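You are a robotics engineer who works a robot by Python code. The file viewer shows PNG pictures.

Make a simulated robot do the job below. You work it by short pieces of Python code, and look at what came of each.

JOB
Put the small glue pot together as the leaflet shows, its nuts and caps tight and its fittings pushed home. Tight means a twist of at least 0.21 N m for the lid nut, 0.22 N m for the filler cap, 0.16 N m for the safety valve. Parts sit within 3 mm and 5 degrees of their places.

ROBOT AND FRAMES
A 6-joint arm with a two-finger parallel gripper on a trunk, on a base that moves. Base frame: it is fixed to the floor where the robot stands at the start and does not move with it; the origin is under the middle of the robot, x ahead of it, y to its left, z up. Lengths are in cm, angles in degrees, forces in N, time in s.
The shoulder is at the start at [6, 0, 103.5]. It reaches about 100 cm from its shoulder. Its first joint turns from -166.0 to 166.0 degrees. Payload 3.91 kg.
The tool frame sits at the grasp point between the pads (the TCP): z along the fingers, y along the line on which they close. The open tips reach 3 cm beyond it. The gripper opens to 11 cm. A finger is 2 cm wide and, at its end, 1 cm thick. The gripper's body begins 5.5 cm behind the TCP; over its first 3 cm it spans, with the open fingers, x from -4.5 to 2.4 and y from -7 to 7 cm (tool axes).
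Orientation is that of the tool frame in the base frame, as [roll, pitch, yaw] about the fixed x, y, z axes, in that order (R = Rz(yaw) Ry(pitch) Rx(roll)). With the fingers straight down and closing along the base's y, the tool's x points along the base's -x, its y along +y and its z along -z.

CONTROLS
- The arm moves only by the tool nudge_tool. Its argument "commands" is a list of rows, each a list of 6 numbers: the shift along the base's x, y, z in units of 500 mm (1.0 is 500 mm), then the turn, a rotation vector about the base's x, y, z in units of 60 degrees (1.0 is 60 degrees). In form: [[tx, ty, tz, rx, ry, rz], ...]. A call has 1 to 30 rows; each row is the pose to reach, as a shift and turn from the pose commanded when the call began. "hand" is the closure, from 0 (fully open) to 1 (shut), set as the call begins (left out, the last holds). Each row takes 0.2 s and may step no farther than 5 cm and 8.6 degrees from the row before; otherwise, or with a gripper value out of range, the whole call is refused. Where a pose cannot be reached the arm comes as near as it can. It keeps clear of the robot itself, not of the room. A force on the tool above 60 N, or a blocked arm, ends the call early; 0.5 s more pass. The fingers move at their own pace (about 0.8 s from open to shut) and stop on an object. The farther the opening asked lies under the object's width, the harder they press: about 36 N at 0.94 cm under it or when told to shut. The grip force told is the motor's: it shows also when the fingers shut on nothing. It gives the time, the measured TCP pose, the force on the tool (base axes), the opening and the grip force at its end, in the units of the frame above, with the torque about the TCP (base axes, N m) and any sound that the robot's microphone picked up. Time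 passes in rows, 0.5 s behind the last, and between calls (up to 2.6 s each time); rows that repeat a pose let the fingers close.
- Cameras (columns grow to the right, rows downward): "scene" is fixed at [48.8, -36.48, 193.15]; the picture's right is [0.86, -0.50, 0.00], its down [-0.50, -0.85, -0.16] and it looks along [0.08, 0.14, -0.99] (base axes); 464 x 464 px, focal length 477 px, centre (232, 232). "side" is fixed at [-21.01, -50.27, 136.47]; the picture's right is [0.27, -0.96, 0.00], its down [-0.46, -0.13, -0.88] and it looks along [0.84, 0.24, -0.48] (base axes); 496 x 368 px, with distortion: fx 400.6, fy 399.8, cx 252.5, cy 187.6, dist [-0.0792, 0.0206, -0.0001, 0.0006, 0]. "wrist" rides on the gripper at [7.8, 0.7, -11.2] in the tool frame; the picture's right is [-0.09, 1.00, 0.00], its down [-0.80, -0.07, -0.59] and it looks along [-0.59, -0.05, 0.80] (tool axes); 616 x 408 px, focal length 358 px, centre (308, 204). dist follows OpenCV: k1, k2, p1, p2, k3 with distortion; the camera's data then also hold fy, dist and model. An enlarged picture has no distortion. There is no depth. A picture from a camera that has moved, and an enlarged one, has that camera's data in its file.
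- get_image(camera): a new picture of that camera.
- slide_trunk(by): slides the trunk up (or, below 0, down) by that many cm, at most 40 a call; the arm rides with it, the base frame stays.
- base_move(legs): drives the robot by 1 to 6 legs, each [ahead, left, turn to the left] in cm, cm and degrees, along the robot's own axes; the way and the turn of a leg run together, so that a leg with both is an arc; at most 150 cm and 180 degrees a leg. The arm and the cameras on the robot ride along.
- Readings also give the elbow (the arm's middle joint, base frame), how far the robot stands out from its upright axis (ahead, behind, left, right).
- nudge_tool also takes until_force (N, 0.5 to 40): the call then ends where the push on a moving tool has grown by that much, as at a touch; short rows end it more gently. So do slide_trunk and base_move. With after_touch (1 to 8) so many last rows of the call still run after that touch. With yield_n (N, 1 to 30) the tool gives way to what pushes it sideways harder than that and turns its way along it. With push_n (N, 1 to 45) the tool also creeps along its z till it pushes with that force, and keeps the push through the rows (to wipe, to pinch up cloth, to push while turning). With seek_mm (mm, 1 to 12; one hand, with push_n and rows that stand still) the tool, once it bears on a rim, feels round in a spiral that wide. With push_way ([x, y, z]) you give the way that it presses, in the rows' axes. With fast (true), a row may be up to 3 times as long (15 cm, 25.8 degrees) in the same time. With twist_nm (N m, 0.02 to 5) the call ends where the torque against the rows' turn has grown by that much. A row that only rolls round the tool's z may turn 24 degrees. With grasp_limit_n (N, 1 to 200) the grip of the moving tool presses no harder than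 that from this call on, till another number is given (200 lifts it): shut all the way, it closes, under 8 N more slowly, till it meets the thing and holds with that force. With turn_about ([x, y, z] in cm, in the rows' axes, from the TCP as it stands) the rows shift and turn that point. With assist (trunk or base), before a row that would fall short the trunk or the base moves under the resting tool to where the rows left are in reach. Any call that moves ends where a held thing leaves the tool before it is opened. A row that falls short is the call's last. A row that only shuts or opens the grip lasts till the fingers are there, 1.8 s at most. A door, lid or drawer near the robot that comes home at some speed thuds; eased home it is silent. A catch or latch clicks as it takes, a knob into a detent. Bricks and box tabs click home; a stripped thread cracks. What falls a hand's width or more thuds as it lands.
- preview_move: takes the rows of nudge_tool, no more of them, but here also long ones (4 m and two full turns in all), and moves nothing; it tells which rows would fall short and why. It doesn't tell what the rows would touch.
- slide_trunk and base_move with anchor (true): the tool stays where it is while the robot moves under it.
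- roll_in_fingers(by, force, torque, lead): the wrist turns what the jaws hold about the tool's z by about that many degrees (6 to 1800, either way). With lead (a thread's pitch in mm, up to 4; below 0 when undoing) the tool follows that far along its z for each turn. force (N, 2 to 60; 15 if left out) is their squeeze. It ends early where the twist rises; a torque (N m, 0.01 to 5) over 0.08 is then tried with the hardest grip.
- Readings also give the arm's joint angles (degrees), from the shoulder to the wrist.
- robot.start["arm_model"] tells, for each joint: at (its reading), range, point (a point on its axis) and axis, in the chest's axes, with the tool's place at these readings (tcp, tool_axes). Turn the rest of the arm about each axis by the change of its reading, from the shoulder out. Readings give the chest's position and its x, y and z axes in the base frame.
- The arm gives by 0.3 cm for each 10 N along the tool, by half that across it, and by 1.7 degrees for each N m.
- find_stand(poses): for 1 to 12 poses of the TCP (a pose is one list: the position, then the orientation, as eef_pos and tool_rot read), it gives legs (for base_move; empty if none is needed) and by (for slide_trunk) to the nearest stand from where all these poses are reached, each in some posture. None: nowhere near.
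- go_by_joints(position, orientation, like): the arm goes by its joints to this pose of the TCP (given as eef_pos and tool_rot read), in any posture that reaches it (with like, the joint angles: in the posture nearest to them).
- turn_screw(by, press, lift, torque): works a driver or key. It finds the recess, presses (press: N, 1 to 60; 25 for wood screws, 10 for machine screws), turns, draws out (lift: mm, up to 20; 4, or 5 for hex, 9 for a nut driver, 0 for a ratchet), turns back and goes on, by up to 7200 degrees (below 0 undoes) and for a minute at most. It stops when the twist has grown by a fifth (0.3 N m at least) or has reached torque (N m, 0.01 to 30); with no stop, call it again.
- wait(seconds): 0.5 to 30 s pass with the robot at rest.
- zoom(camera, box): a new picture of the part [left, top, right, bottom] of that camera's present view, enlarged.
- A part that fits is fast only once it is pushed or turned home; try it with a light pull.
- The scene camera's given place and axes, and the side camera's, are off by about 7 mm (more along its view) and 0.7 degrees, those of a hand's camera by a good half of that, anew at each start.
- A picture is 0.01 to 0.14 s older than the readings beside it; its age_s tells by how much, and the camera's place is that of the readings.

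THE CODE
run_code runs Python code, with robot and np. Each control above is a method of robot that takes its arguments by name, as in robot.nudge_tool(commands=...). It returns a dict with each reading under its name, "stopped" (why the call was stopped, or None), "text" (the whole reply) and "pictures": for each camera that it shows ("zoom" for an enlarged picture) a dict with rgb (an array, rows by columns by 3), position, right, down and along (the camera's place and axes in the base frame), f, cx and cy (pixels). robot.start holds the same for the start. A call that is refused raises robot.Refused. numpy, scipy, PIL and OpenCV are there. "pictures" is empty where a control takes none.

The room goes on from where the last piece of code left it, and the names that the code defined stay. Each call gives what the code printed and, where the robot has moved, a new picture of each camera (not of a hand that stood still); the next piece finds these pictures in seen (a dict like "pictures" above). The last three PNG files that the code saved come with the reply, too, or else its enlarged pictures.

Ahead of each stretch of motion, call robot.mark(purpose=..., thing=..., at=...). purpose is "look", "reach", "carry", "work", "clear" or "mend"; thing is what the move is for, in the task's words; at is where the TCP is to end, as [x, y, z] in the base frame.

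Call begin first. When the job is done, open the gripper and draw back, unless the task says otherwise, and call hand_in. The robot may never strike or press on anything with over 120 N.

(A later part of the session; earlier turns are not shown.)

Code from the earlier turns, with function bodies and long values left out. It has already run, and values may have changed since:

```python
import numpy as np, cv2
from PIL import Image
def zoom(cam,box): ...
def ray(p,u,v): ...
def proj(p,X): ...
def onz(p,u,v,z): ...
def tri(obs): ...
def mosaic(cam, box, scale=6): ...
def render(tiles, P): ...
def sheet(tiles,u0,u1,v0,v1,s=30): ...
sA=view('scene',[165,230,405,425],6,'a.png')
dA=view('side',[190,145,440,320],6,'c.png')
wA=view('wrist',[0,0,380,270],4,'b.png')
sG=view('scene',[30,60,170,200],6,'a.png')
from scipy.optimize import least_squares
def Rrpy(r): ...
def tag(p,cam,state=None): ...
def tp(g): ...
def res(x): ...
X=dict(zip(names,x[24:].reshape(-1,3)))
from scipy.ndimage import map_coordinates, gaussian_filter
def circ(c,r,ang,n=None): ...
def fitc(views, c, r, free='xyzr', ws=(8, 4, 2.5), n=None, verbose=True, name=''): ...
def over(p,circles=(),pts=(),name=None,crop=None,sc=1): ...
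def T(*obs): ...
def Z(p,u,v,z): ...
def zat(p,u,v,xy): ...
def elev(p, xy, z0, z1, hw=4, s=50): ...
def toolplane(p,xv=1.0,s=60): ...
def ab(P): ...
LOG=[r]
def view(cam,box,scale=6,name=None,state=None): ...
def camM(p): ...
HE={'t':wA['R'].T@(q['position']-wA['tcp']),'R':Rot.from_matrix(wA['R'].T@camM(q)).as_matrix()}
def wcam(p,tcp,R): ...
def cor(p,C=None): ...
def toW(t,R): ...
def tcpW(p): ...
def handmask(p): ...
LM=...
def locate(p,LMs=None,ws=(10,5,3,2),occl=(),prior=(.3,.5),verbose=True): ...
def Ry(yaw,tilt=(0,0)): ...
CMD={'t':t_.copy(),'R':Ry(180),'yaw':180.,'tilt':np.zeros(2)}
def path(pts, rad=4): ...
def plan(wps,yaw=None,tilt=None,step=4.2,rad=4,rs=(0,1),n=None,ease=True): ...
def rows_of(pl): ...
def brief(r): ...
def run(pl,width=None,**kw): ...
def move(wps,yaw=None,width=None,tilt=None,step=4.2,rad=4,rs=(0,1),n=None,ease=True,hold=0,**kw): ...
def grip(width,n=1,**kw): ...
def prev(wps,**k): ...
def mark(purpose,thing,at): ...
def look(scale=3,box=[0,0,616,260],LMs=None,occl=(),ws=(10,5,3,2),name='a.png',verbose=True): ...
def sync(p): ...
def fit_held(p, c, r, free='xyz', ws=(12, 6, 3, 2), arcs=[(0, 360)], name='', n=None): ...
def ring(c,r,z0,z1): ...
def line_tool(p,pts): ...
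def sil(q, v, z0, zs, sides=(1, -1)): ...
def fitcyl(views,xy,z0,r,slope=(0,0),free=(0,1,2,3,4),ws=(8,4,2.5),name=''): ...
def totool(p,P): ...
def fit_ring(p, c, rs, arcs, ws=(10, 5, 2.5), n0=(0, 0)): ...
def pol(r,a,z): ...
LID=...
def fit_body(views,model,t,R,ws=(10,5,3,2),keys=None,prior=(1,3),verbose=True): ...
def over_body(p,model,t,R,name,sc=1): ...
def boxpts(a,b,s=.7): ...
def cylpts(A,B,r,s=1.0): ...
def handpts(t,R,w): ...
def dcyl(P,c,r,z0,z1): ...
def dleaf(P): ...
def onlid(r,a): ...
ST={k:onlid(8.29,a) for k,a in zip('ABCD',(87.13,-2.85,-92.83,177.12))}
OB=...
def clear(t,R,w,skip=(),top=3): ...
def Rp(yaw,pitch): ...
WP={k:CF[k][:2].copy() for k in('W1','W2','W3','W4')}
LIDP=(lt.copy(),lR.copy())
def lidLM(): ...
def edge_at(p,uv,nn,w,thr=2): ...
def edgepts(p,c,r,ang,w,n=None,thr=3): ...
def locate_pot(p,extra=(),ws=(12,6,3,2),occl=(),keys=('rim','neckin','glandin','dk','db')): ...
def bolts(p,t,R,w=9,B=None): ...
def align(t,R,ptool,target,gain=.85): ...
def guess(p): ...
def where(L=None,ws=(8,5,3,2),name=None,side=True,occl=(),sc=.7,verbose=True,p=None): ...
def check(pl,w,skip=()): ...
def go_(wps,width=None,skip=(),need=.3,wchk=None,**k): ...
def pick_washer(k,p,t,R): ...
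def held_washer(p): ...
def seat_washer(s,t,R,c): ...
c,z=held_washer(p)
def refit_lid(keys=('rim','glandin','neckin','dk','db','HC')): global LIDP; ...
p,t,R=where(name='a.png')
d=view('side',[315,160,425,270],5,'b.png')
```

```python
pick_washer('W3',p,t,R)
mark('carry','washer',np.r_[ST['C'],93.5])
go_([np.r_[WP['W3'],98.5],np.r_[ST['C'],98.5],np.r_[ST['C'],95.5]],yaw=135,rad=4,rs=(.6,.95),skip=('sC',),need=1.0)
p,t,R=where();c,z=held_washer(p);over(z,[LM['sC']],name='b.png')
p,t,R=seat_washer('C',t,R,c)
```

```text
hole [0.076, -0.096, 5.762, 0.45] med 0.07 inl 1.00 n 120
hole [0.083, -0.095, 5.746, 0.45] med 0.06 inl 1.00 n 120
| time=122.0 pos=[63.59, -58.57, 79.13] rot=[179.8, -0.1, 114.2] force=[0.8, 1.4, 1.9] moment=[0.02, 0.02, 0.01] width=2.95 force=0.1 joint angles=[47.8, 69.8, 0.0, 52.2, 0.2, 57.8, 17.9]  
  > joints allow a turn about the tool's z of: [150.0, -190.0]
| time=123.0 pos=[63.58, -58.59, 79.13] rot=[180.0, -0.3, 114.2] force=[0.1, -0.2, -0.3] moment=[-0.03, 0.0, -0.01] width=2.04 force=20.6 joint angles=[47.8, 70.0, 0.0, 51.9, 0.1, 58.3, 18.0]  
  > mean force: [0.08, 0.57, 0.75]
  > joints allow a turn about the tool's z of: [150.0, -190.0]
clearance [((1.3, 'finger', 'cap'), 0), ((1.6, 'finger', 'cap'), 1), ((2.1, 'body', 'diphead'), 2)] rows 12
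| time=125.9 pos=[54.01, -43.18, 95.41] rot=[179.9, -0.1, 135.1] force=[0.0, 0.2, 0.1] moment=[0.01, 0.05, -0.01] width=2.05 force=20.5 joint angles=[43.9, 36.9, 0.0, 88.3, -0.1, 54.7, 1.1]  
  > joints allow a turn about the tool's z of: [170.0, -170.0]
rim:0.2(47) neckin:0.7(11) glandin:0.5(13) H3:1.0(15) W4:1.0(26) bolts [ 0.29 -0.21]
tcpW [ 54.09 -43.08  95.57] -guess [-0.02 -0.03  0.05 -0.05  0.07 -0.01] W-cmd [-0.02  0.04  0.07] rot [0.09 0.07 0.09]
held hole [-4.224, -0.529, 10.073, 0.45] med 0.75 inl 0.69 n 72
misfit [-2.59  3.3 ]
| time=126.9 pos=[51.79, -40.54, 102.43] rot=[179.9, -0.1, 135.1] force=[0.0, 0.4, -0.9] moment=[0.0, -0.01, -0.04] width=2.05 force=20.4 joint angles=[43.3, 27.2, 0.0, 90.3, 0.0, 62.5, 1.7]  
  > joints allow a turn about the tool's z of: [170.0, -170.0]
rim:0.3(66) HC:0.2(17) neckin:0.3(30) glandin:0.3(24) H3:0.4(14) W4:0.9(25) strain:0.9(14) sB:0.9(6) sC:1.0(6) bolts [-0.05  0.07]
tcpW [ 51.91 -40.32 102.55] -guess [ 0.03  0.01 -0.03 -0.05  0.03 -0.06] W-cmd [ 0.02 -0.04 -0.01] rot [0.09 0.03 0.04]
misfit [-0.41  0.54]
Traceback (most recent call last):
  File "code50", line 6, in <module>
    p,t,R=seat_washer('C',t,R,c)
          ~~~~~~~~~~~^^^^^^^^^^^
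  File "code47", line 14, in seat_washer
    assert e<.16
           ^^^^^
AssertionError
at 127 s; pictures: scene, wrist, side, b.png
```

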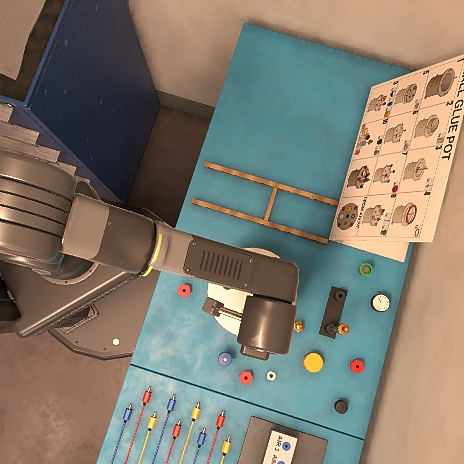

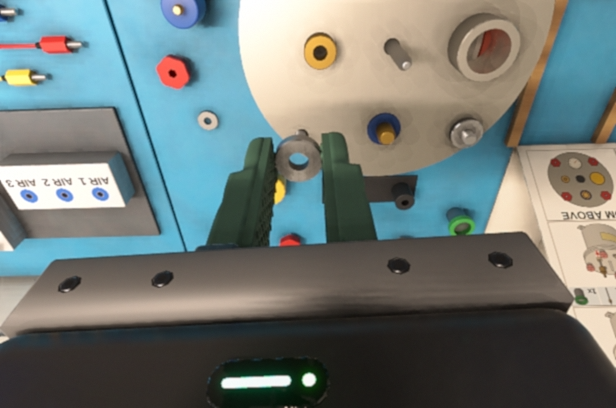

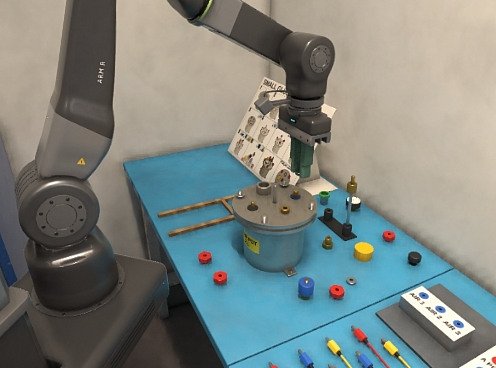

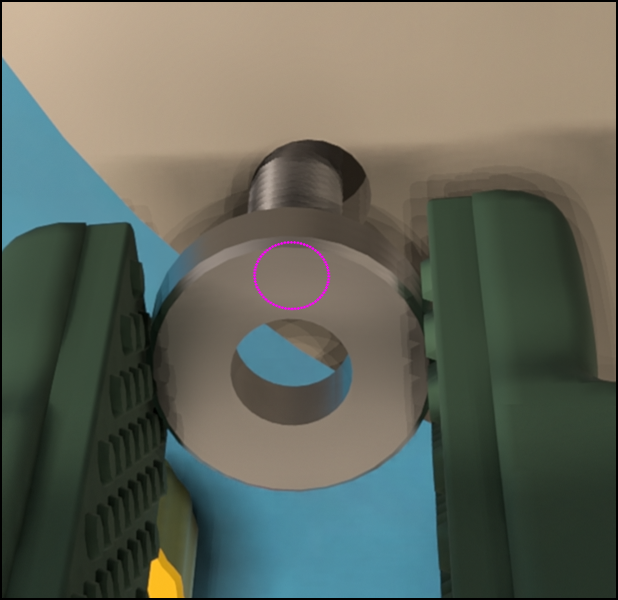

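```python
def coarse(p,c,r,span=.35,st=.025,arcs=((0,360),)):
    q=cor(p)
    if 'sm' not in p: p['sm']=gaussian_filter(p['rgb'].astype(np.float32),(1,1,0))
    a=np.radians(np.concatenate([np.arange(a0,a1,6.) for a0,a1 in arcs]));d=np.arange(-span,span+1e-6,st);D=np.array([[x,y,0] for x in d for y in d])
    def S(rr):
        uv=proj(q,(circ(c,rr,a)[None]+D[:,None]).reshape(-1,3));return np.stack([map_coordinates(p['sm'][...,k],[uv[:,1]-.5,uv[:,0]-.5],order=1,mode='nearest') for k in range(3)],-1).reshape(len(D),len(a),3)
    sc=np.sqrt(np.linalg.norm(S(r+.02)-S(r-.02),axis=-1)).mean(1);return np.asarray(c)+D[sc.argmax()]
def toolview(p): q=dict(p);q['pose']=(HE['t'],HE['R']);return q
def held_circle(z,c,r,arcs=((0,360),),name='held',span=.35):
    q=toolview(z);c0=coarse(q,c,r,span,arcs=arcs);V=[(q,a,b) for a,b in arcs]
    h=fitc(V,c0,r,'xy',(4,2.5),name=name);h2=fitc(V,h[:3],r,'xyz',(3,2),name=name)
    assert np.abs(h[:2]-np.asarray(c)[:2]).max()<span+.05
    return (h[:3]+h2[:3])/2 if abs(h2[2]-h[2])<.25 else h[:3]
def held_washer(p):
    z=view('wrist',[250,100,353,200],6);c=held_circle(z,[0,0,2.5],.45);z['pose']=p['pose'];return c,z
_align=align
def align(t,R,ptool,target,gain=.85,most=.6):
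    g,e=_align(t,R,ptool,target,gain);assert e<most,'misfit too large';return g,e
p,t,R=where();c,z=held_washer(p);print(c)
CMD['t']=t.copy();g=ST['C']-(R@c)[:2]
mark('mend','washer',np.r_[g,95.3])
go_([np.r_[g,98],np.r_[g,95.3]],rad=2,step=3,skip=('sC',))
p,t,R=where();print('misfit',ST['C']-(t+R@c)[:2]);over(z,[np.r_[tcpW(z)[0]+tcpW(z)[1]@c,.45]],name='b.png');
```

```text
rim:0.3(66) HC:0.3(17) neckin:0.3(30) glandin:0.3(24) H3:0.4(14) W4:0.9(24) strain:0.9(14) sC:1.0(6) bolts [0.   0.08]
tcpW [ 51.91 -40.32 102.55] -guess [ 0.02  0.02 -0.03 -0.04  0.03 -0.06] W-cmd [-0. -0.  0.] rot [0.1  0.03 0.04]
held [-0.132, -0.0, 2.5, 0.45] med 0.48 inl 0.67 n 118
held [-0.032, 0.013, 2.333, 0.45] med 0.15 inl 1.00 n 118
[-0.08  0.01  2.42]
clearance [((2.0, 'finger', 'flange'), 4), ((2.7, 'finger', 'flange'), 3), ((4.4, 'finger', 'nipB'), 2)] rows 5
| time=128.2 pos=[53.96, -43.28, 95.15] rot=[179.9, -0.1, 135.1] force=[-0.6, -0.4, -0.6] moment=[0.01, 0.01, -0.02] width=2.05 force=20.4 joint angles=[43.9, 37.3, 0.0, 88.5, -0.1, 54.1, 1.1]  
  > joints allow a turn about the tool's z of: [170.0, -170.0]
rim:0.3(46) HC:0.3(6) neckin:0.6(11) glandin:0.4(15) H2:1.1(6) H3:1.0(9) W4:1.2(26) bolts [ 0.62 -0.11]
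tcpW [ 54.1  -43.04  95.19] -guess [ 0.04  0.07 -0.07 -0.03  0.06 -0.01] W-cmd [ 0.05  0.03 -0.11] rot [0.11 0.06 0.09]
misfit [-0.04 -0.03]
at 128 s; pictures: scene, wrist, side, b.png
```

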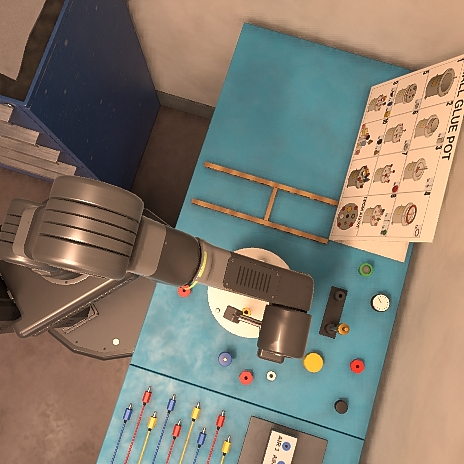

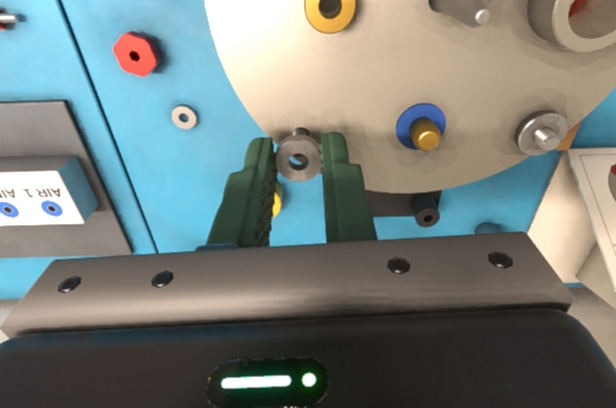

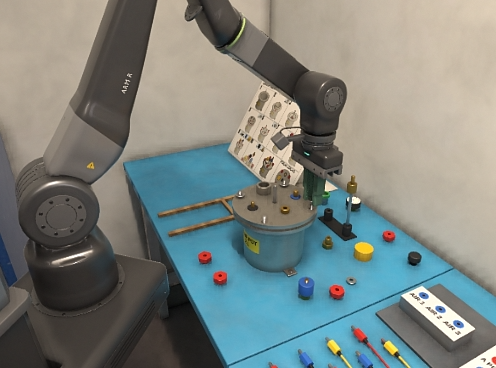

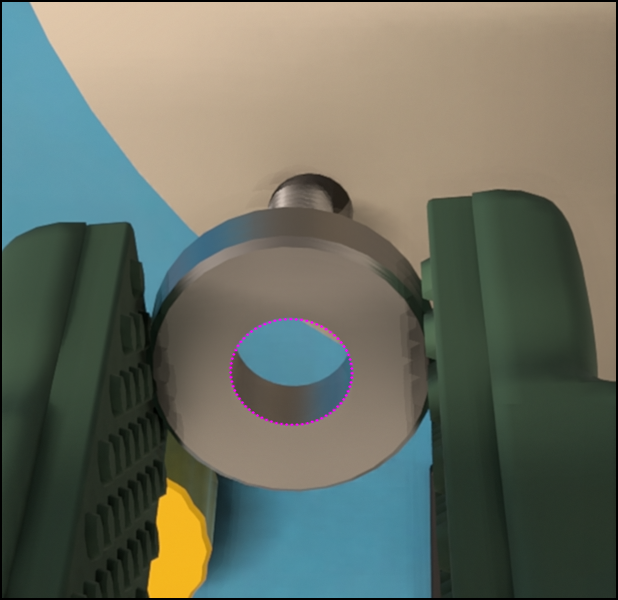

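```python
mark('carry','washer',np.r_[ST['C'],93.5])
p,t,R=seat_washer('C',t,R,c)
assert (t+R@c)[2]-.6<90.65
mark('clear','washer',np.r_[t[:2],96])
grip(3.2)
mark('reach','washer',np.r_[WP['W4'],79.25])
go_([t+[0,0,3.5],np.r_[WP['W4'],96],np.r_[WP['W4'],81.8]],yaw=158,rad=3,rs=(.05,.6),skip=('W4','sC'),need=.05)
p,t,R=where()
pick_washer('W4',p,t,R)
mark('carry','washer',np.r_[ST['D'],93.5])
go_([np.r_[WP['W4'],97.8],np.r_[ST['D'],97.8],np.r_[ST['D'],95.4]],yaw=170,rad=4,rs=(.4,.95),skip=('sD',),need=1.0)
p,t,R=where(name='a.png');c,z=held_washer(p);print(c,'misfit',ST['D']-(t+R@c)[:2]);over(z,[LM['sD'],np.r_[t+R@c,.45]],name='b.png');
```

```text
misfit [-0.04 -0.03]
| time=130.4 pos=[53.78, -43.16, 93.24] rot=[179.9, -0.1, 135.1] force=[-0.1, 0.3, 0.1] moment=[0.02, -0.02, 0.01] width=2.05 force=19.5 joint angles=[44.1, 38.8, 0.0, 89.4, -0.1, 51.6, 1.0] STOP: stopped in row 8: the force on the tool changed by as much as was asked; the commanded pose now lies on the row's line, as far along as the tool got
  > joints allow a turn about the tool's z of: [170.0, -170.0]
  > stopped in row 8: the force on the tool changed by as much as was asked; the commanded pose now lies on the row's line, as far along as the tool got
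rim:0.3(43) HC:0.6(9) neckin:0.5(7) glandin:0.6(24) W4:1.2(20) sC:1.0(8) bolts [0.59 0.21]
tcpW [ 53.93 -43.04  93.44] -guess [ 0.   -0.07  0.04 -0.03  0.05 -0.01] W-cmd [ 0.02 -0.03  0.08] rot [0.12 0.05 0.09]
washer bottom 90.42565026063116
| time=131.1 pos=[53.81, -43.12, 93.28] rot=[179.9, -0.1, 135.1] force=[-0.9, -0.3, -0.3] moment=[-0.01, 0.0, -0.02] width=3.24 force=0.0 joint angles=[44.0, 38.8, 0.0, 89.4, 0.0, 51.7, 1.0]  
  > mean force: [0.03, -0.04, 0.19]
  > joints allow a turn about the tool's z of: [170.0, -170.0]
clearance [((1.0, 'finger', 'flange'), 0), ((3.1, 'finger', 'flange'), 1), ((3.3, 'finger', 'flange'), 2)] rows 9
| time=133.4 pos=[49.15, -53.81, 81.67] rot=[179.9, 0.0, 158.0] force=[-0.3, 0.7, 0.1] moment=[-0.03, 0.02, 0.01] width=3.24 force=0.1 joint angles=[55.5, 56.3, 0.0, 79.3, 0.0, 44.4, -33.5]  
  > joints allow a turn about the tool's z of: [200.0, -140.0]
W4:0.5(22) bolts [ 0.44 -0.03]
tcpW [ 49.28 -53.53  81.85] -guess [ 0.02  0.08  0.03  0.01 -0.    0.  ] W-cmd [0.08 0.13 0.05] rot [ 0.1  -0.04  0.  ]
hole [0.025, -0.159, 5.218, 0.45] med 0.08 inl 1.00 n 120
hole [0.048, -0.156, 5.169, 0.45] med 0.04 inl 1.00 n 120
| time=135.0 pos=[49.02, -53.89, 79.06] rot=[179.9, 0.0, 158.0] force=[0.1, -0.8, -0.1] moment=[0.0, -0.01, -0.01] width=3.24 force=0.0 joint angles=[55.8, 59.2, 0.0, 78.9, 0.0, 42.0, -33.8]  
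  > joints allow a turn about the tool's z of: [200.0, -140.0]
| time=136.2 pos=[49.02, -53.89, 79.11] rot=[179.9, 0.3, 158.1] force=[0.0, 1.0, -0.3] moment=[-0.01, 0.0, 0.0] width=2.03 force=17.6 joint angles=[55.8, 59.1, 0.0, 79.0, 0.3, 41.8, -34.0]  
  > mean force: [-0.21, -0.08, -0.05]
  > joints allow a turn about the tool's z of: [200.0, -140.0]
clearance [((2.1, 'finger', 'flange'), 11), ((2.9, 'finger', 'flange'), 10), ((3.3, 'finger', 'N3'), 0)] rows 12
| time=139.1 pos=[46.11, -34.78, 95.47] rot=[-179.9, -0.1, 170.3] force=[-0.1, -0.7, -0.4] moment=[0.0, -0.03, 0.0] width=2.02 force=16.7 joint angles=[43.0, 25.8, 0.0, 107.8, -0.1, 46.4, -33.1]  
  > joints allow a turn about the tool's z of: [200.0, -140.0]
rim:0.2(69) glandin:0.3(8) H4:0.3(8) bolts [ 0.08 -0.03]
tcpW [ 46.23 -34.71  95.53] -guess [-0.04 -0.08  0.02  0.01  0.    0.  ] W-cmd [-0.01 -0.28  0.13] rot [-0.08  0.12  0.3 ]
held [0.101, 0.004, 2.5, 0.45] med 0.33 inl 1.00 n 120
held [0.145, 0.01, 2.421, 0.45] med 0.10 inl 1.00 n 120
[0.12 0.01 2.46] misfit [0.14 0.26]
at 139 s; pictures: scene, wrist, side, a.png, b.png
```

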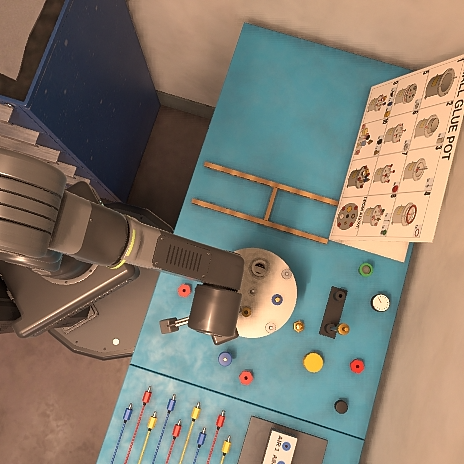

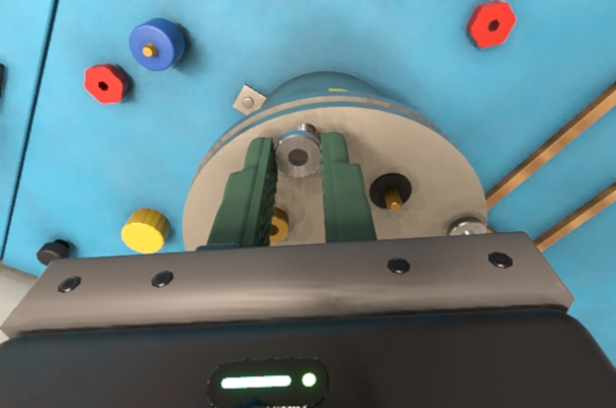

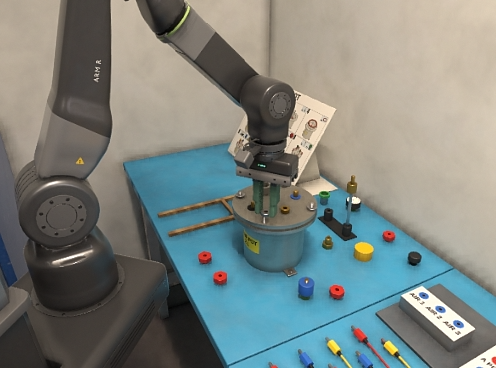

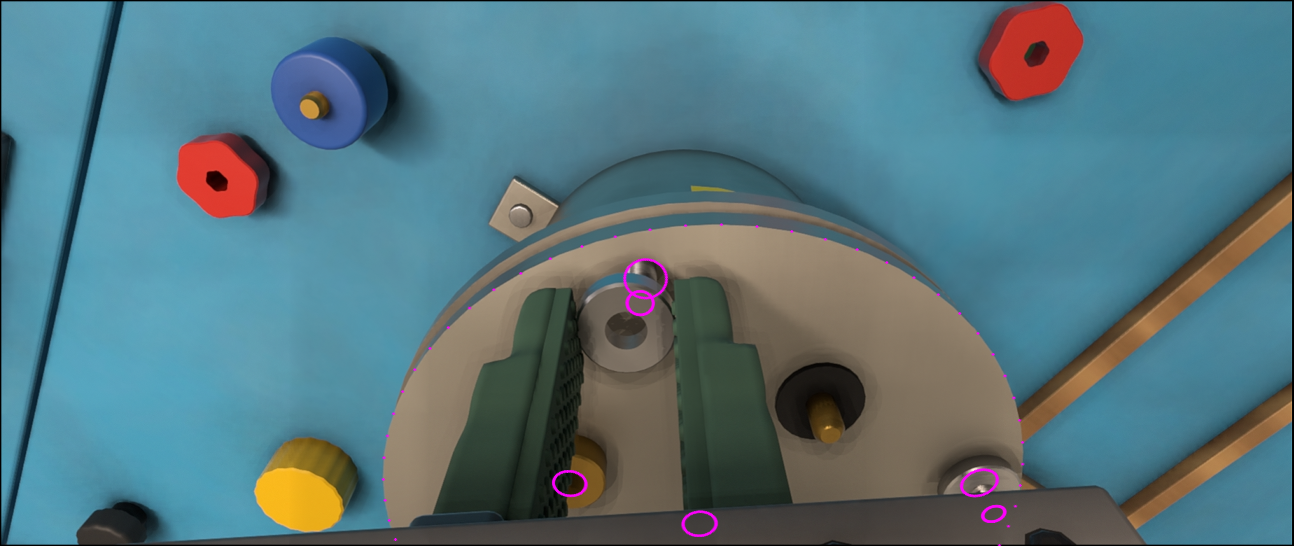

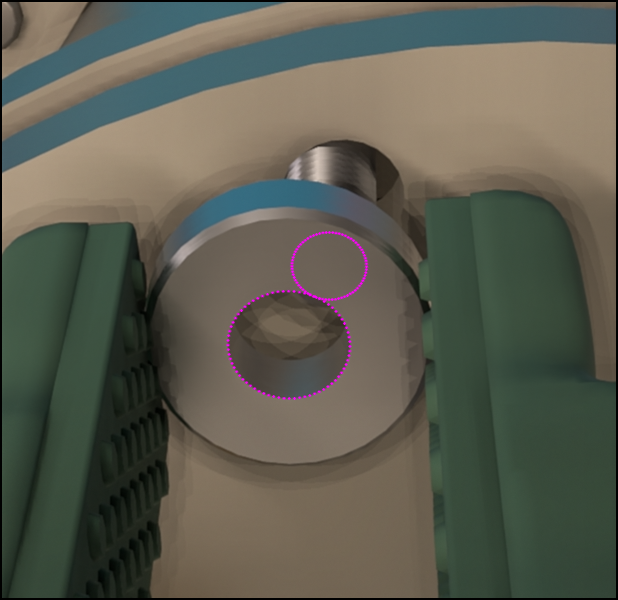

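```python
def align(t,R,ptool,target,gain=.7,most=.6):
    g,e=_align(t,R,ptool,target,gain);assert e<most,'misfit too large';return g,e
p,t,R=seat_washer('D',t,R,c)
def hexfit(p,c,rr=(1.1,2.0),n=6):
    q=cor(p);a=np.radians(np.arange(0,360,2.));rs=np.arange(rr[0],rr[1],.01);c=np.array(c,float)
    for it in range(3):
        uv=proj(q,(c+np.stack([rs[None]*np.cos(a)[:,None],rs[None]*np.sin(a)[:,None],0*rs[None]*a[:,None]],-1)).reshape(-1,3))
        I=np.stack([map_coordinates(p['rgb'][...,k].astype(float),[uv[:,1]-.5,uv[:,0]-.5],order=1) for k in range(3)],-1).reshape(len(a),len(rs),3)
        g=gaussian_filter(I[...,0]-I[...,2],(0,2));r=rs[np.argmin(np.gradient(g,axis=1),1)]
        A=np.c_[np.ones_like(a),np.cos(a),np.sin(a),np.cos(n*a),np.sin(n*a)];s=least_squares(lambda x:A@x-r,np.r_[r.mean(),0,0,0,0],loss='cauchy',f_scale=.03).x;c[:2]+=s[1:3]
    return c,s[0],np.hypot(*s[3:]),np.degrees(np.arctan2(s[4],s[3]))/n%(360/n)
NUT={}
for k in('N1','N2','N3','N4'):
    NUT[k]=hexfit(sA,X[k]);print(k,NUT[k])
    for j in range(0,6):
        yaw=NUT[k][3]+60*j
        if 90<yaw<340:print('  ',round(yaw),clear(np.r_[X[k][:2],79.7],Ry(yaw),4.2,skip=(k,),top=2))
```

```text
misfit [0.14 0.26]
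| time=139.8 pos=[46.18, -34.57, 94.61] rot=[-180.0, -0.2, 170.0] force=[0.0, -0.3, -0.8] moment=[0.0, -0.01, -0.01] width=2.02 force=17.7 joint angles=[42.7, 26.5, 0.0, 108.4, -0.1, 45.2, -32.6]  
  > joints allow a turn about the tool's z of: [200.0, -140.0]
rim:0.1(64) H4:1.1(6) bolts [-0.01 -0.03]
tcpW [ 46.28 -34.45  94.87] -guess [-0.06  0.01  0.05  0.01  0.    0.  ] W-cmd [-0.04  0.08 -0.07] rot [0.04 0.2  0.  ]
misfit [ 0.09 -0.01]
| time=141.9 pos=[46.14, -34.35, 93.4] rot=[179.9, -0.3, 170.0] force=[-0.3, -0.1, 1.2] moment=[0.02, 0.01, 0.01] width=1.96 force=20.0 joint angles=[42.5, 28.2, 0.0, 109.0, -0.1, 42.9, -32.5] STOP: stopped in row 8: the force on the tool changed by as much as was asked; the commanded pose now lies on the row's line, as far along as the tool got
  > joints allow a turn about the tool's z of: [200.0, -140.0]
  > stopped in row 8: the force on the tool changed by as much as was asked; the commanded pose now lies on the row's line, as far along as the tool got
rim:0.2(55) sD:0.7(7) bolts [-0.04  0.18]
tcpW [ 46.32 -34.37  93.51] -guess [ 0.02 -0.11 -0.03 -0.   -0.    0.  ] W-cmd [ 0.05 -0.17 -0.01] rot [0.15 0.27 0.  ]
washer bottom 90.44888598597765
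N1 (array([ 47.1 , -20.35,  77.91]), np.float64(1.5128422033625892), np.float64(0.07483455042124844), np.float64(29.29406184021357))
   149 ([(1.4, 'body', 'flange'), (3.1, 'finger', 'N2')], 27.6)
   209 ([(0.5, 'body', 'flange'), (2.9, 'body', 'sA')], 27.6)
   269 ([(-0.5, 'cam', 'flange'), (1.9, 'cam', 'nipK')], 27.6)
   329 ([(-0.7, 'cam', 'flange'), (-0.0, 'cam', 'sA')], 27.6)
N2 (array([ 41.49, -26.09,  77.9 ]), np.float64(1.5128802358879516), np.float64(0.07529779705438827), np.float64(15.970336896826568))
   136 ([(1.5, 'body', 'flange'), (3.2, 'finger', 'N1')], 27.2)
   196 ([(0.1, 'body', 'flange'), (2.7, 'body', 'sD')], 27.2)
   256 ([(-0.5, 'body', 'flange'), (2.2, 'body', 'pot')], 27.2)
   316 ([(-0.8, 'cam', 'flange'), (-0.0, 'cam', 'sD')], 27.2)
N3 (array([ 43.87, -50.88,  77.91]), np.float64(1.5125181094420943), np.float64(0.07520788760019438), np.float64(21.18149905734386))
   141 ([(2.8, 'finger', 'reg'), (3.3, 'body', 'flange')], 50.0)
   201 ([(1.4, 'finger', 'reg'), (4.2, 'body', 'reg')], 50.0)
   261 ([(3.3, 'finger', 'reg'), (4.4, 'body', 'flange')], 50.0)
   321 ([(2.8, 'finger', 'reg'), (3.3, 'body', 'flange')], 50.0)
N4 (array([ 67.56, -61.9 ,  77.91]), np.float64(1.5131596104017562), np.float64(0.07599423503837524), np.float64(11.204873291693964))
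   131 ([(2.2, 'cam', 'diphead'), (2.7, 'body', 'wall')], 71.8)
   191 ([(0.6, 'body', 'wall'), (3.1, 'wrist', 'wall')], 71.8)
   251 ([(0.6, 'body', 'wall'), (1.1, 'cam', 'wall')], 71.8)
   311 ([(-4.1, 'cam', 'wall'), (3.1, 'wrist', 'wall')], 71.8)
at 142 s; pictures: scene, wrist, side, a.png
```

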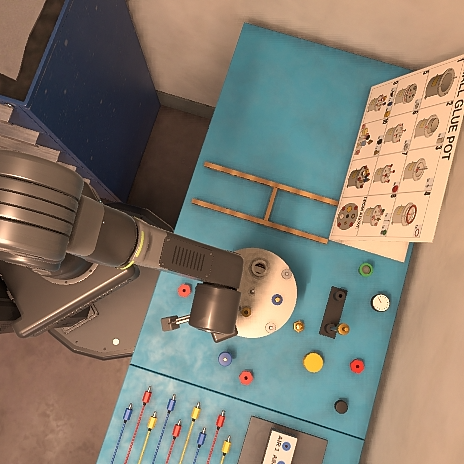

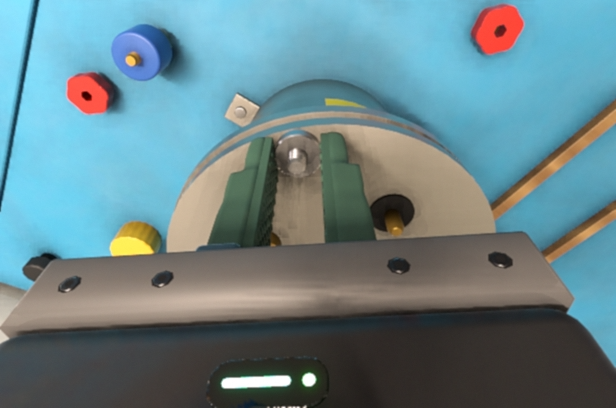

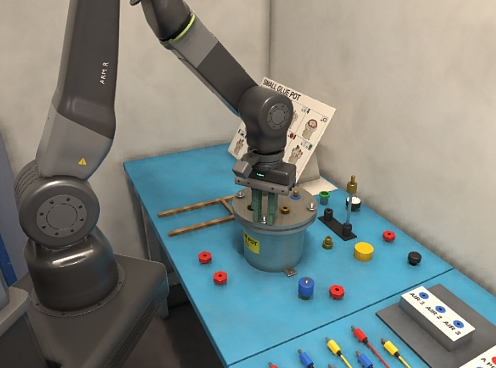

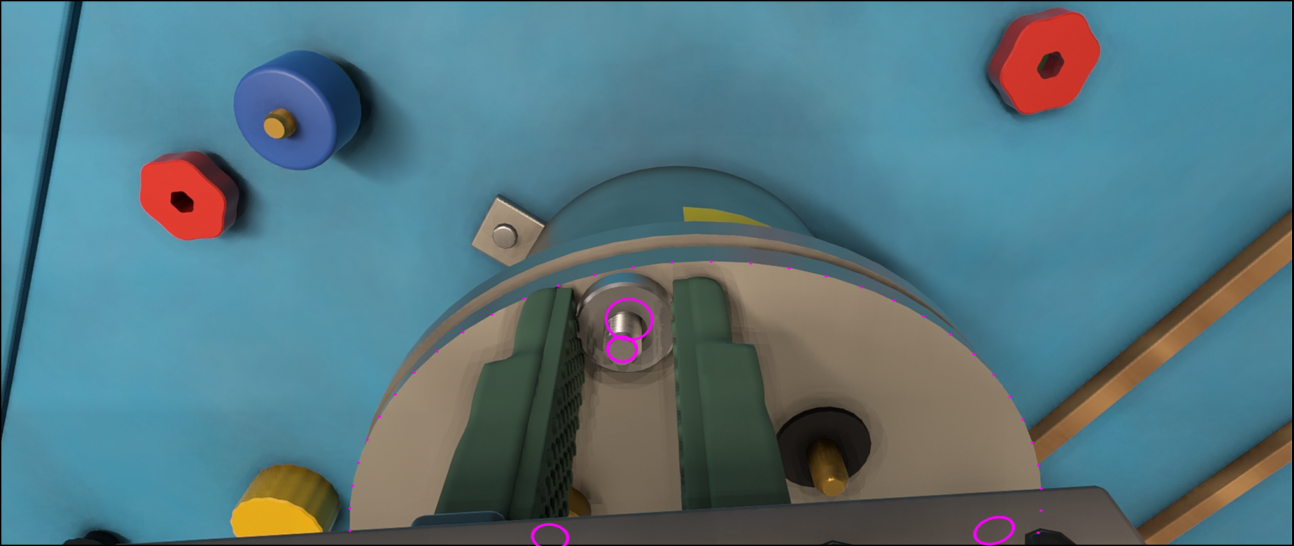

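```python
def overbox(p,t,R,boxes,name,sc=1):
    q=cor(p);im=cv2.resize(p['rgb'],None,fx=sc,fy=sc)
    for a,b in boxes:
        P=np.array([[x,y,z] for x in(a[0],b[0]) for y in(a[1],b[1]) for z in(a[2],b[2])]);uv=proj(q,P@R.T+t)*sc
        for i in range(8):
            for j in(1,2,4):
                if not i&j: cv2.line(im,tuple(uv[i].astype(int)),tuple(uv[i|j].astype(int)),(0,255,255),1,cv2.LINE_AA)
    Image.fromarray(im).save(name)
BX=[([-2.4,-6.3,-11.3],[2.4,6.3,-5.5]),([-4.5,-3,-11.3],[-2.4,3,-6.5])]
overbox(sG,sG['tcp']+.0,sG['R'],BX,'a.png')
overbox(d,np.array([63.85,-58.66,82.39]),Ry(114.2),BX,'b.png',1.5)
s=view('scene',[150,260,260,370],6);overbox(s,t,R,BX,'c.png')
```

```text
at 142 s; pictures: a.png, b.png, c.png
```

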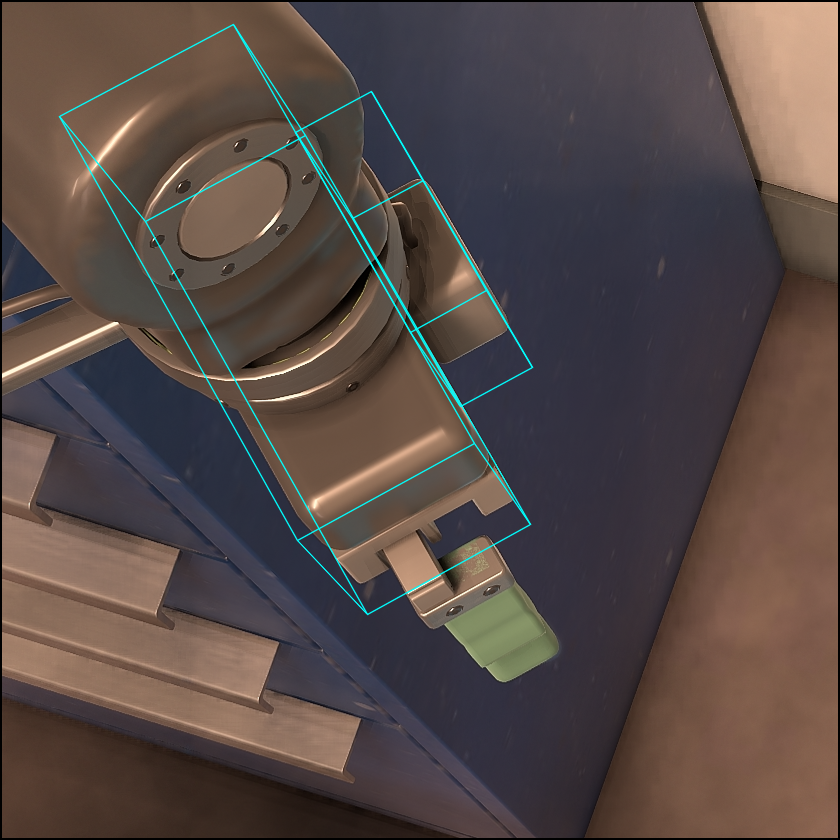

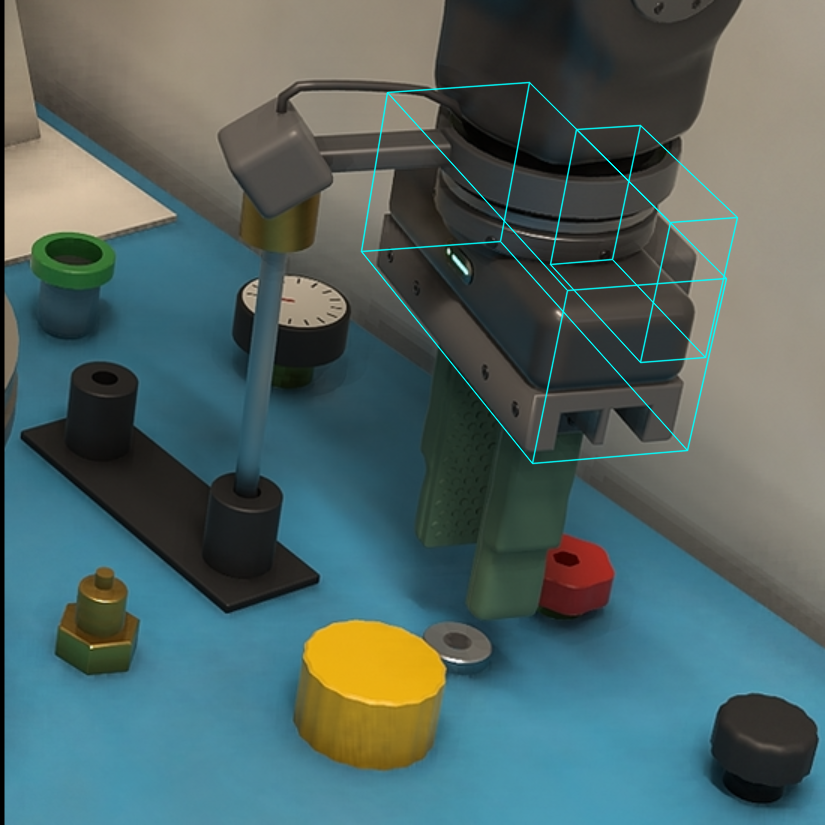

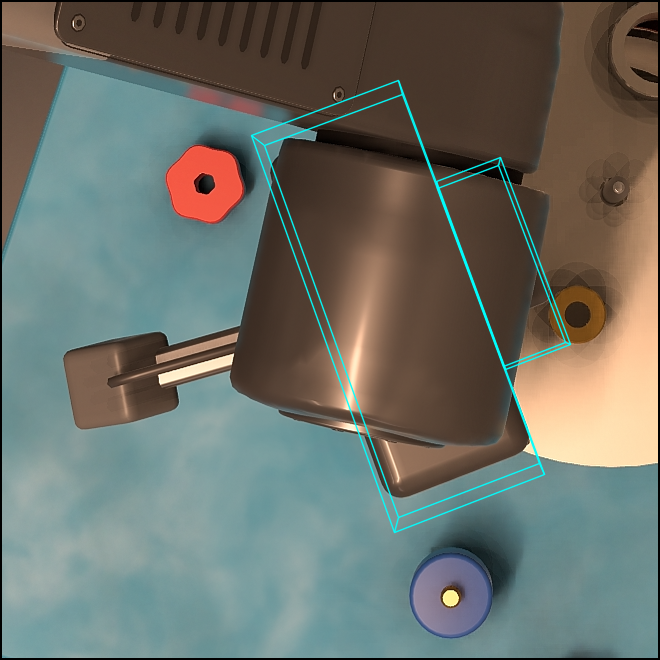

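```python
mark('clear','washer',np.r_[t[:2],96])
grip(3.3)
NP={k:NUT[k][0][:2].copy() for k in NUT}
mark('reach','lid nut',np.r_[NP['N2'],79.75])
wp=[t+[0,0,3.5],np.r_[NP['N2'],96],np.r_[NP['N2'],82.3]]
prev(wp+[np.r_[NP['N2'],79.7]],yaw=136,rad=3,rs=(.05,.6))
go_(wp,yaw=136,rad=3,rs=(.05,.6),skip=('N2','sD'),need=.5,width=4.2)
KEYS=('rim','glandin','neckin','HC')
p,t,R=where(name='a.png')
print(hexfit(p,np.r_[NP['N2'],77.9]),NUT['N2'])
s=view('scene',[200,240,310,350],6,'b.png');d=view('side',[225,165,330,240],6,'c.png')
```

```text
| time=142.7 pos=[46.15, -34.33, 93.38] rot=[179.9, -0.3, 170.0] force=[0.3, 0.6, -0.9] moment=[0.0, -0.01, -0.02] width=3.25 force=0.0 joint angles=[42.5, 28.3, 0.0, 109.0, 0.0, 42.9, -32.5]  
  > mean force: [-0.08, -0.19, 0.36]
  > joints allow a turn about the tool's z of: [200.0, -140.0]
every row is in reach
clearance [((0.9, 'finger', 'flange'), 0), ((1.5, 'body', 'flange'), 8), ((1.5, 'body', 'flange'), 9)] rows 10
| time=145.6 pos=[41.42, -26.3, 82.15] rot=[179.8, -0.2, 136.0] force=[0.9, 0.3, -0.3] moment=[0.01, 0.06, 0.03] width=4.19 force=0.2 joint angles=[36.9, 41.5, 0.0, 126.7, 1.1, 11.8, 6.0]  
  > joints allow a turn about the tool's z of: [160.0, -180.0]
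 bolts None
tcpW [ 41.52 -26.13  82.3 ] -guess [0. 0. 0. 0. 0. 0.] W-cmd [ 0.03 -0.05 -0.  ] rot [ 0.28  0.   -0.  ]
(array([ 41.39, -26.01,  77.9 ]), np.float64(1.5033460600019979), np.float64(0.07510958688114419), np.float64(15.699183723587417)) (array([ 41.49, -26.09,  77.9 ]), np.float64(1.5128802358879516), np.float64(0.07529779705438827), np.float64(15.970336896826568))
at 146 s; pictures: scene, wrist, side, a.png, b.png, c.png
```

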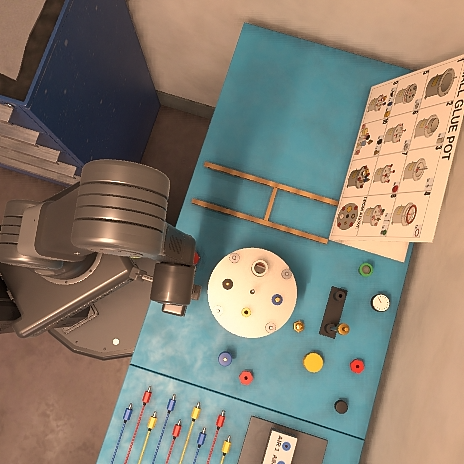

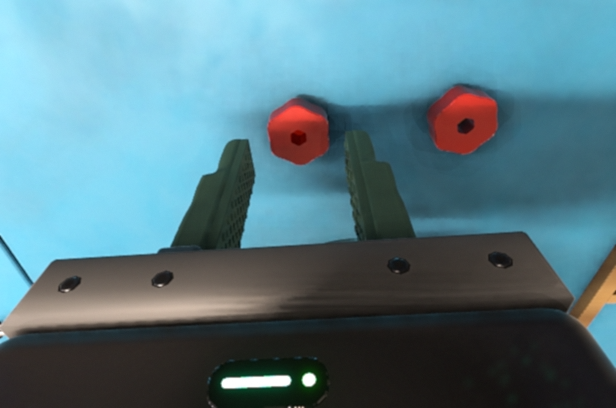

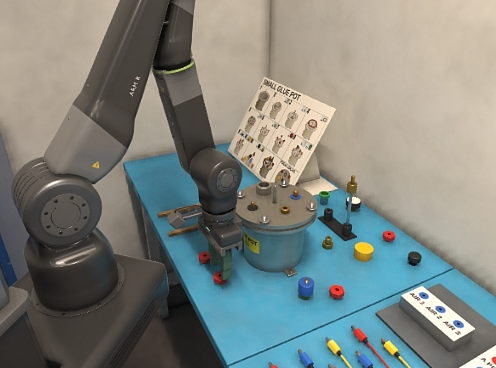

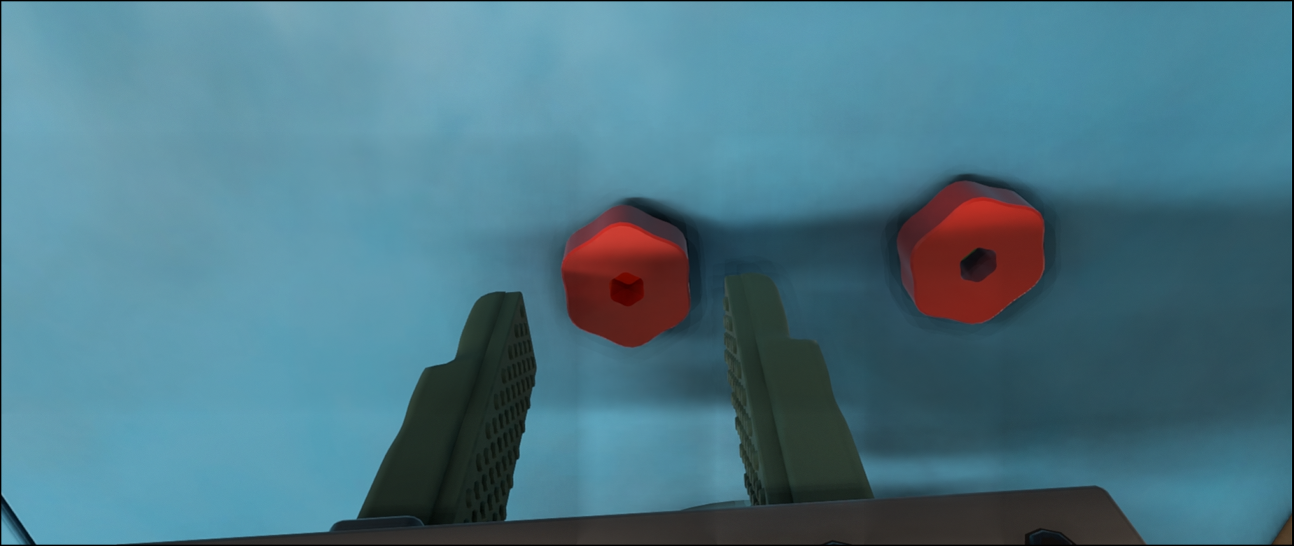

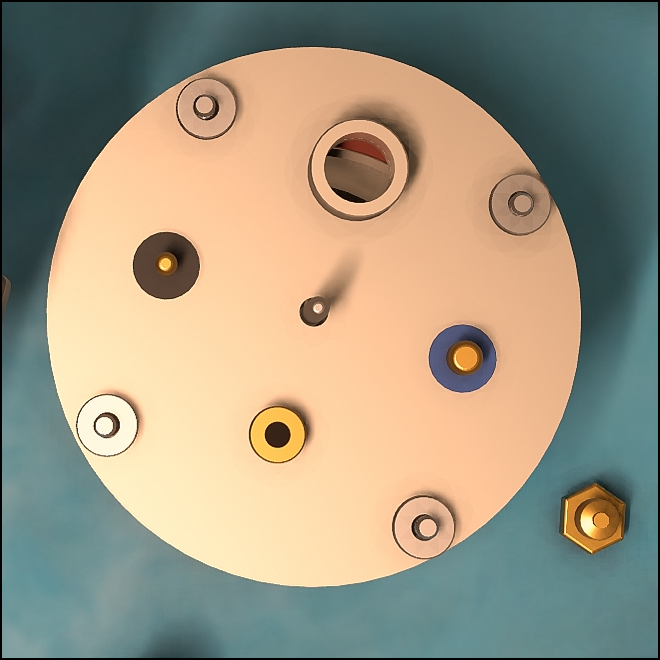

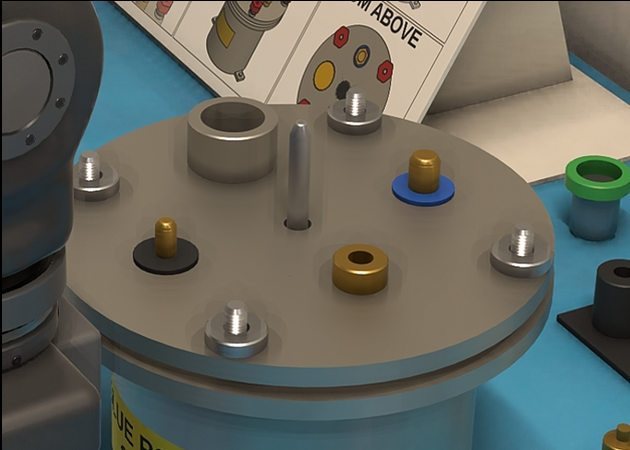

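```python
def hexcurve(Rr,ph,n=6):
    V=np.array([pol(Rr,ph+60*i,0) for i in range(7)]);u=np.linspace(.2,.8,n)
    return np.vstack([V[i]+u[:,None]*(V[i+1]-V[i]) for i in range(6)]),np.repeat(np.diff(V,axis=0),n,0)
def fithex(views,c,Rr,ph,free=(0,1,4),ws=(4,2.5,2),span=.3,name='hex',sel=None):
    v=np.r_[c,Rr,ph].astype(float);free=list(free)
    if span:
        p=views[0];q=cor(p)
        if 'sm' not in p: p['sm']=gaussian_filter(p['rgb'].astype(np.float32),(1,1,0))
        d=np.arange(-span,span+1e-6,.02);D=np.array([[x,y,0] for x in d for y in d])
        def S(r):
            uv=proj(q,((hexcurve(r,ph)[0]+v[:3])[None]+D[:,None]).reshape(-1,3));return np.stack([map_coordinates(p['sm'][...,k],[uv[:,1]-.5,uv[:,0]-.5],order=1,mode='nearest') for k in range(3)],-1).reshape(len(D),-1,3)
        v[:3]+=D[np.sqrt(np.linalg.norm(S(Rr+.025)-S(Rr-.025),axis=-1)).mean(1).argmax()]
    for w in ws:
        E=[]
        for p in views:
            q=cor(p);P,Tn=hexcurve(v[3],v[4]);uv=proj(q,P+v[:3]);d=proj(q,P+v[:3]+1e-3*Tn)-uv;d/=np.linalg.norm(d,axis=1)[:,None];nn=np.c_[d[:,1],-d[:,0]];e,ok=edge_at(p,uv,nn,w);E.append((q,e,nn,ok))
        def f(x):
            u=v.copy();u[free]=x;return np.concatenate([((proj(q,hexcurve(u[3],u[4])[0]+u[:3])-e)*nn).sum(1)[ok] for q,e,nn,ok in E])
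        s=least_squares(f,v[free],loss='cauchy',f_scale=.7);v[free]=s.x
    print(name,np.round(v,3).tolist(),'med %.2f n %d'%(np.median(np.abs(s.fun)),len(s.fun)));return v
hv=fithex([sA,dA,wA],NUT['N2'][0],.43,16,free=(0,1,2,3,4),span=0)
hv1=fithex([sA,dA,wA],NUT['N1'][0],.43,29.3,free=(0,1,2,3,4),span=0)
hw=fithex([p],hv[:3],hv[3],16,free=(0,1,3,4));hw1=fithex([p],hv1[:3],hv[3],29.3,free=(0,1,3,4))
print(totool(p,hw[:3]))
```

```text
hex [41.523, -26.057, 77.843, 0.451, 16.047] med 0.33 n 108
hex [47.133, -20.32, 77.858, 0.45, 29.476] med 0.32 n 108
hex [41.429, -26.06, 77.843, 0.453, 15.476] med 0.13 n 34
hex [47.045, -20.317, 77.858, 0.453, 29.591] med 0.11 n 36
[ 0.1  -0.02  4.45]
at 146 s; pictures: none, as the robot has not moved
```

```python
NZ=77.84
def pick_nut(k,p,t,R):
    hw=fithex([p],np.r_[NP[k],NZ],.452,NUT[k][3],free=(0,1,4));d=(hw[:3]-t)[:2]-(R@[0,0,t[2]-NZ])[:2];print('shift',d);assert np.linalg.norm(d)<.4
    CMD['t']=np.r_[NP[k]-d,t[2]];g=CMD['t'][:2]+.75*d
    move([np.r_[g,79.75]],n=5,until_force=5);grip(0,grasp_limit_n=200);OB.pop(k,None)
def held_nut(p,z0=1.9):
    z=view('wrist',[250,110,353,210],6);q=toolview(z)
    h=fithex([q],[0,0,z0],.452,0,free=(0,1,4),ws=(6,3,2));h2=fithex([q],h[:3],.452,h[4],free=(0,1,2,4),span=0,ws=(3,2));z['pose']=p['pose']
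    assert np.abs(h[:2]).max()<.3
    return ((h[:3]+h2[:3])/2 if abs(h2[2]-h[2])<.25 else h[:3]),z
pick_nut('N2',p,t,R)
mark('carry','lid nut',np.r_[ST['D'],95.4])
wp=[np.r_[NP['N2'],98],np.r_[ST['D'],98],np.r_[ST['D'],96.1]]
prev(wp,yaw=292,rad=3,rs=(.3,.97))
pl=plan([np.r_[NP['N2'],90]],step=3,ease=True);
def plan2(wps,yaw,z_turn,rad=3,step=4.0,tilt=None):
    # like plan, but the row budget is shared: yaw turns between the path fractions z_turn
    P=path([CMD['t']]+list(wps),rad);L=np.r_[0,np.cumsum(np.linalg.norm(np.diff(P,axis=0),axis=1))]+np.arange(len(P))*1e-9
    tilt=CMD['tilt'] if tilt is None else np.array(tilt,float)
    s=np.linspace(0,1,400);u=np.clip((s-z_turn[0])/(z_turn[1]-z_turn[0]),0,1);u=gaussian_filter(u,8,mode='nearest');u=(u-u[0])/(u[-1]-u[0])
    ang=np.hypot(yaw-CMD['yaw'],np.linalg.norm(tilt-CMD['tilt']))
    cost=np.r_[0,np.cumsum(np.maximum(np.diff(s)*L[-1]/step,np.diff(u)*ang/8.2))]
    for N in range(2,60):
        tt=np.arange(N+1)/N;k=min(.5,2/N);e=np.where(tt<k,tt*tt/(2*k),np.where(tt>1-k,1-k-(1-tt)**2/(2*k),tt-k/2))/(1-k)
        if np.diff(e).max()*cost[-1]<=1.0:break
    ss=np.interp(e*cost[-1],cost,s);uu=np.interp(ss,s,u)
    return [(np.array([np.interp(a*L[-1],L,P[:,j]) for j in range(3)]),CMD['yaw']+b*(yaw-CMD['yaw']),CMD['tilt']+b*(tilt-CMD['tilt'])) for a,b in zip(ss[1:],uu[1:])]
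def go2(wps,yaw,turn,width=None,skip=(),need=.8,wchk=None,**k):
    pl=plan2(wps,yaw,turn,**k);c=check(pl,wchk or max(width or 0,LOG[-1]['gripper_width']),skip);assert c>=need and len(pl)<=30
    tx=robot.preview_move(commands=rows_of(pl))['text'];assert tx.startswith('every row'),tx
    return run(pl,width)
go2(wp,292,(.25,.93),skip=('sD',))
p,t,R=where(name='a.png');c,z=held_nut(p);print(c,'misfit',ST['D']-(t+R@(c+[0,0,1.8]))[:2]);over(z,[LM['sD'],np.r_[t+R@c,.45]],name='b.png')
d=view('side',[225,165,308,227],6,'c.png')
```

```text
hex [41.43, -26.061, 77.84, 0.452, 15.338] med 0.14 n 34
shift [-0.09  0.05]
| time=147.2 pos=[41.43, -26.16, 79.56] rot=[179.7, -0.2, 136.1] force=[-0.3, -1.0, 0.2] moment=[0.02, 0.01, 0.02] width=4.19 force=0.0 joint angles=[36.9, 47.0, 0.0, 126.4, 2.0, 6.7, 5.0]  
  > joints allow a turn about the tool's z of: [170.0, -190.0]
| time=148.2 pos=[41.45, -26.12, 79.55] rot=[-179.8, -0.2, 136.0] force=[0.4, -0.1, 1.2] moment=[0.0, -0.01, 0.01] width=3.06 force=35.9 joint angles=[36.4, 47.2, 0.0, 127.1, -2.0, 5.9, 9.6]  
  > mean force: [-0.09, -0.05, 0.34]
  > joints allow a turn about the tool's z of: [170.0, -190.0]
Traceback (most recent call last):
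  File "code57", line 15, in <module>
    prev(wp,yaw=292,rad=3,rs=(.3,.97))
    ~~~~^^^^^^^^^^^^^^^^^^^^^^^^^^^^^^
  File "code14", line 48, in prev
    def prev(wps,**k): print(robot.preview_move(commands=rows_of(plan(wps,**k)))['text'])
                             ~~~~~~~~~~~~~~~~~~^^^^^^^^^^^^^^^^^^^^^^^^^^^^^^^^^
Refused: the rows must be a list of 1 to 30 entries
at 148 s; pictures: scene, wrist, side
```

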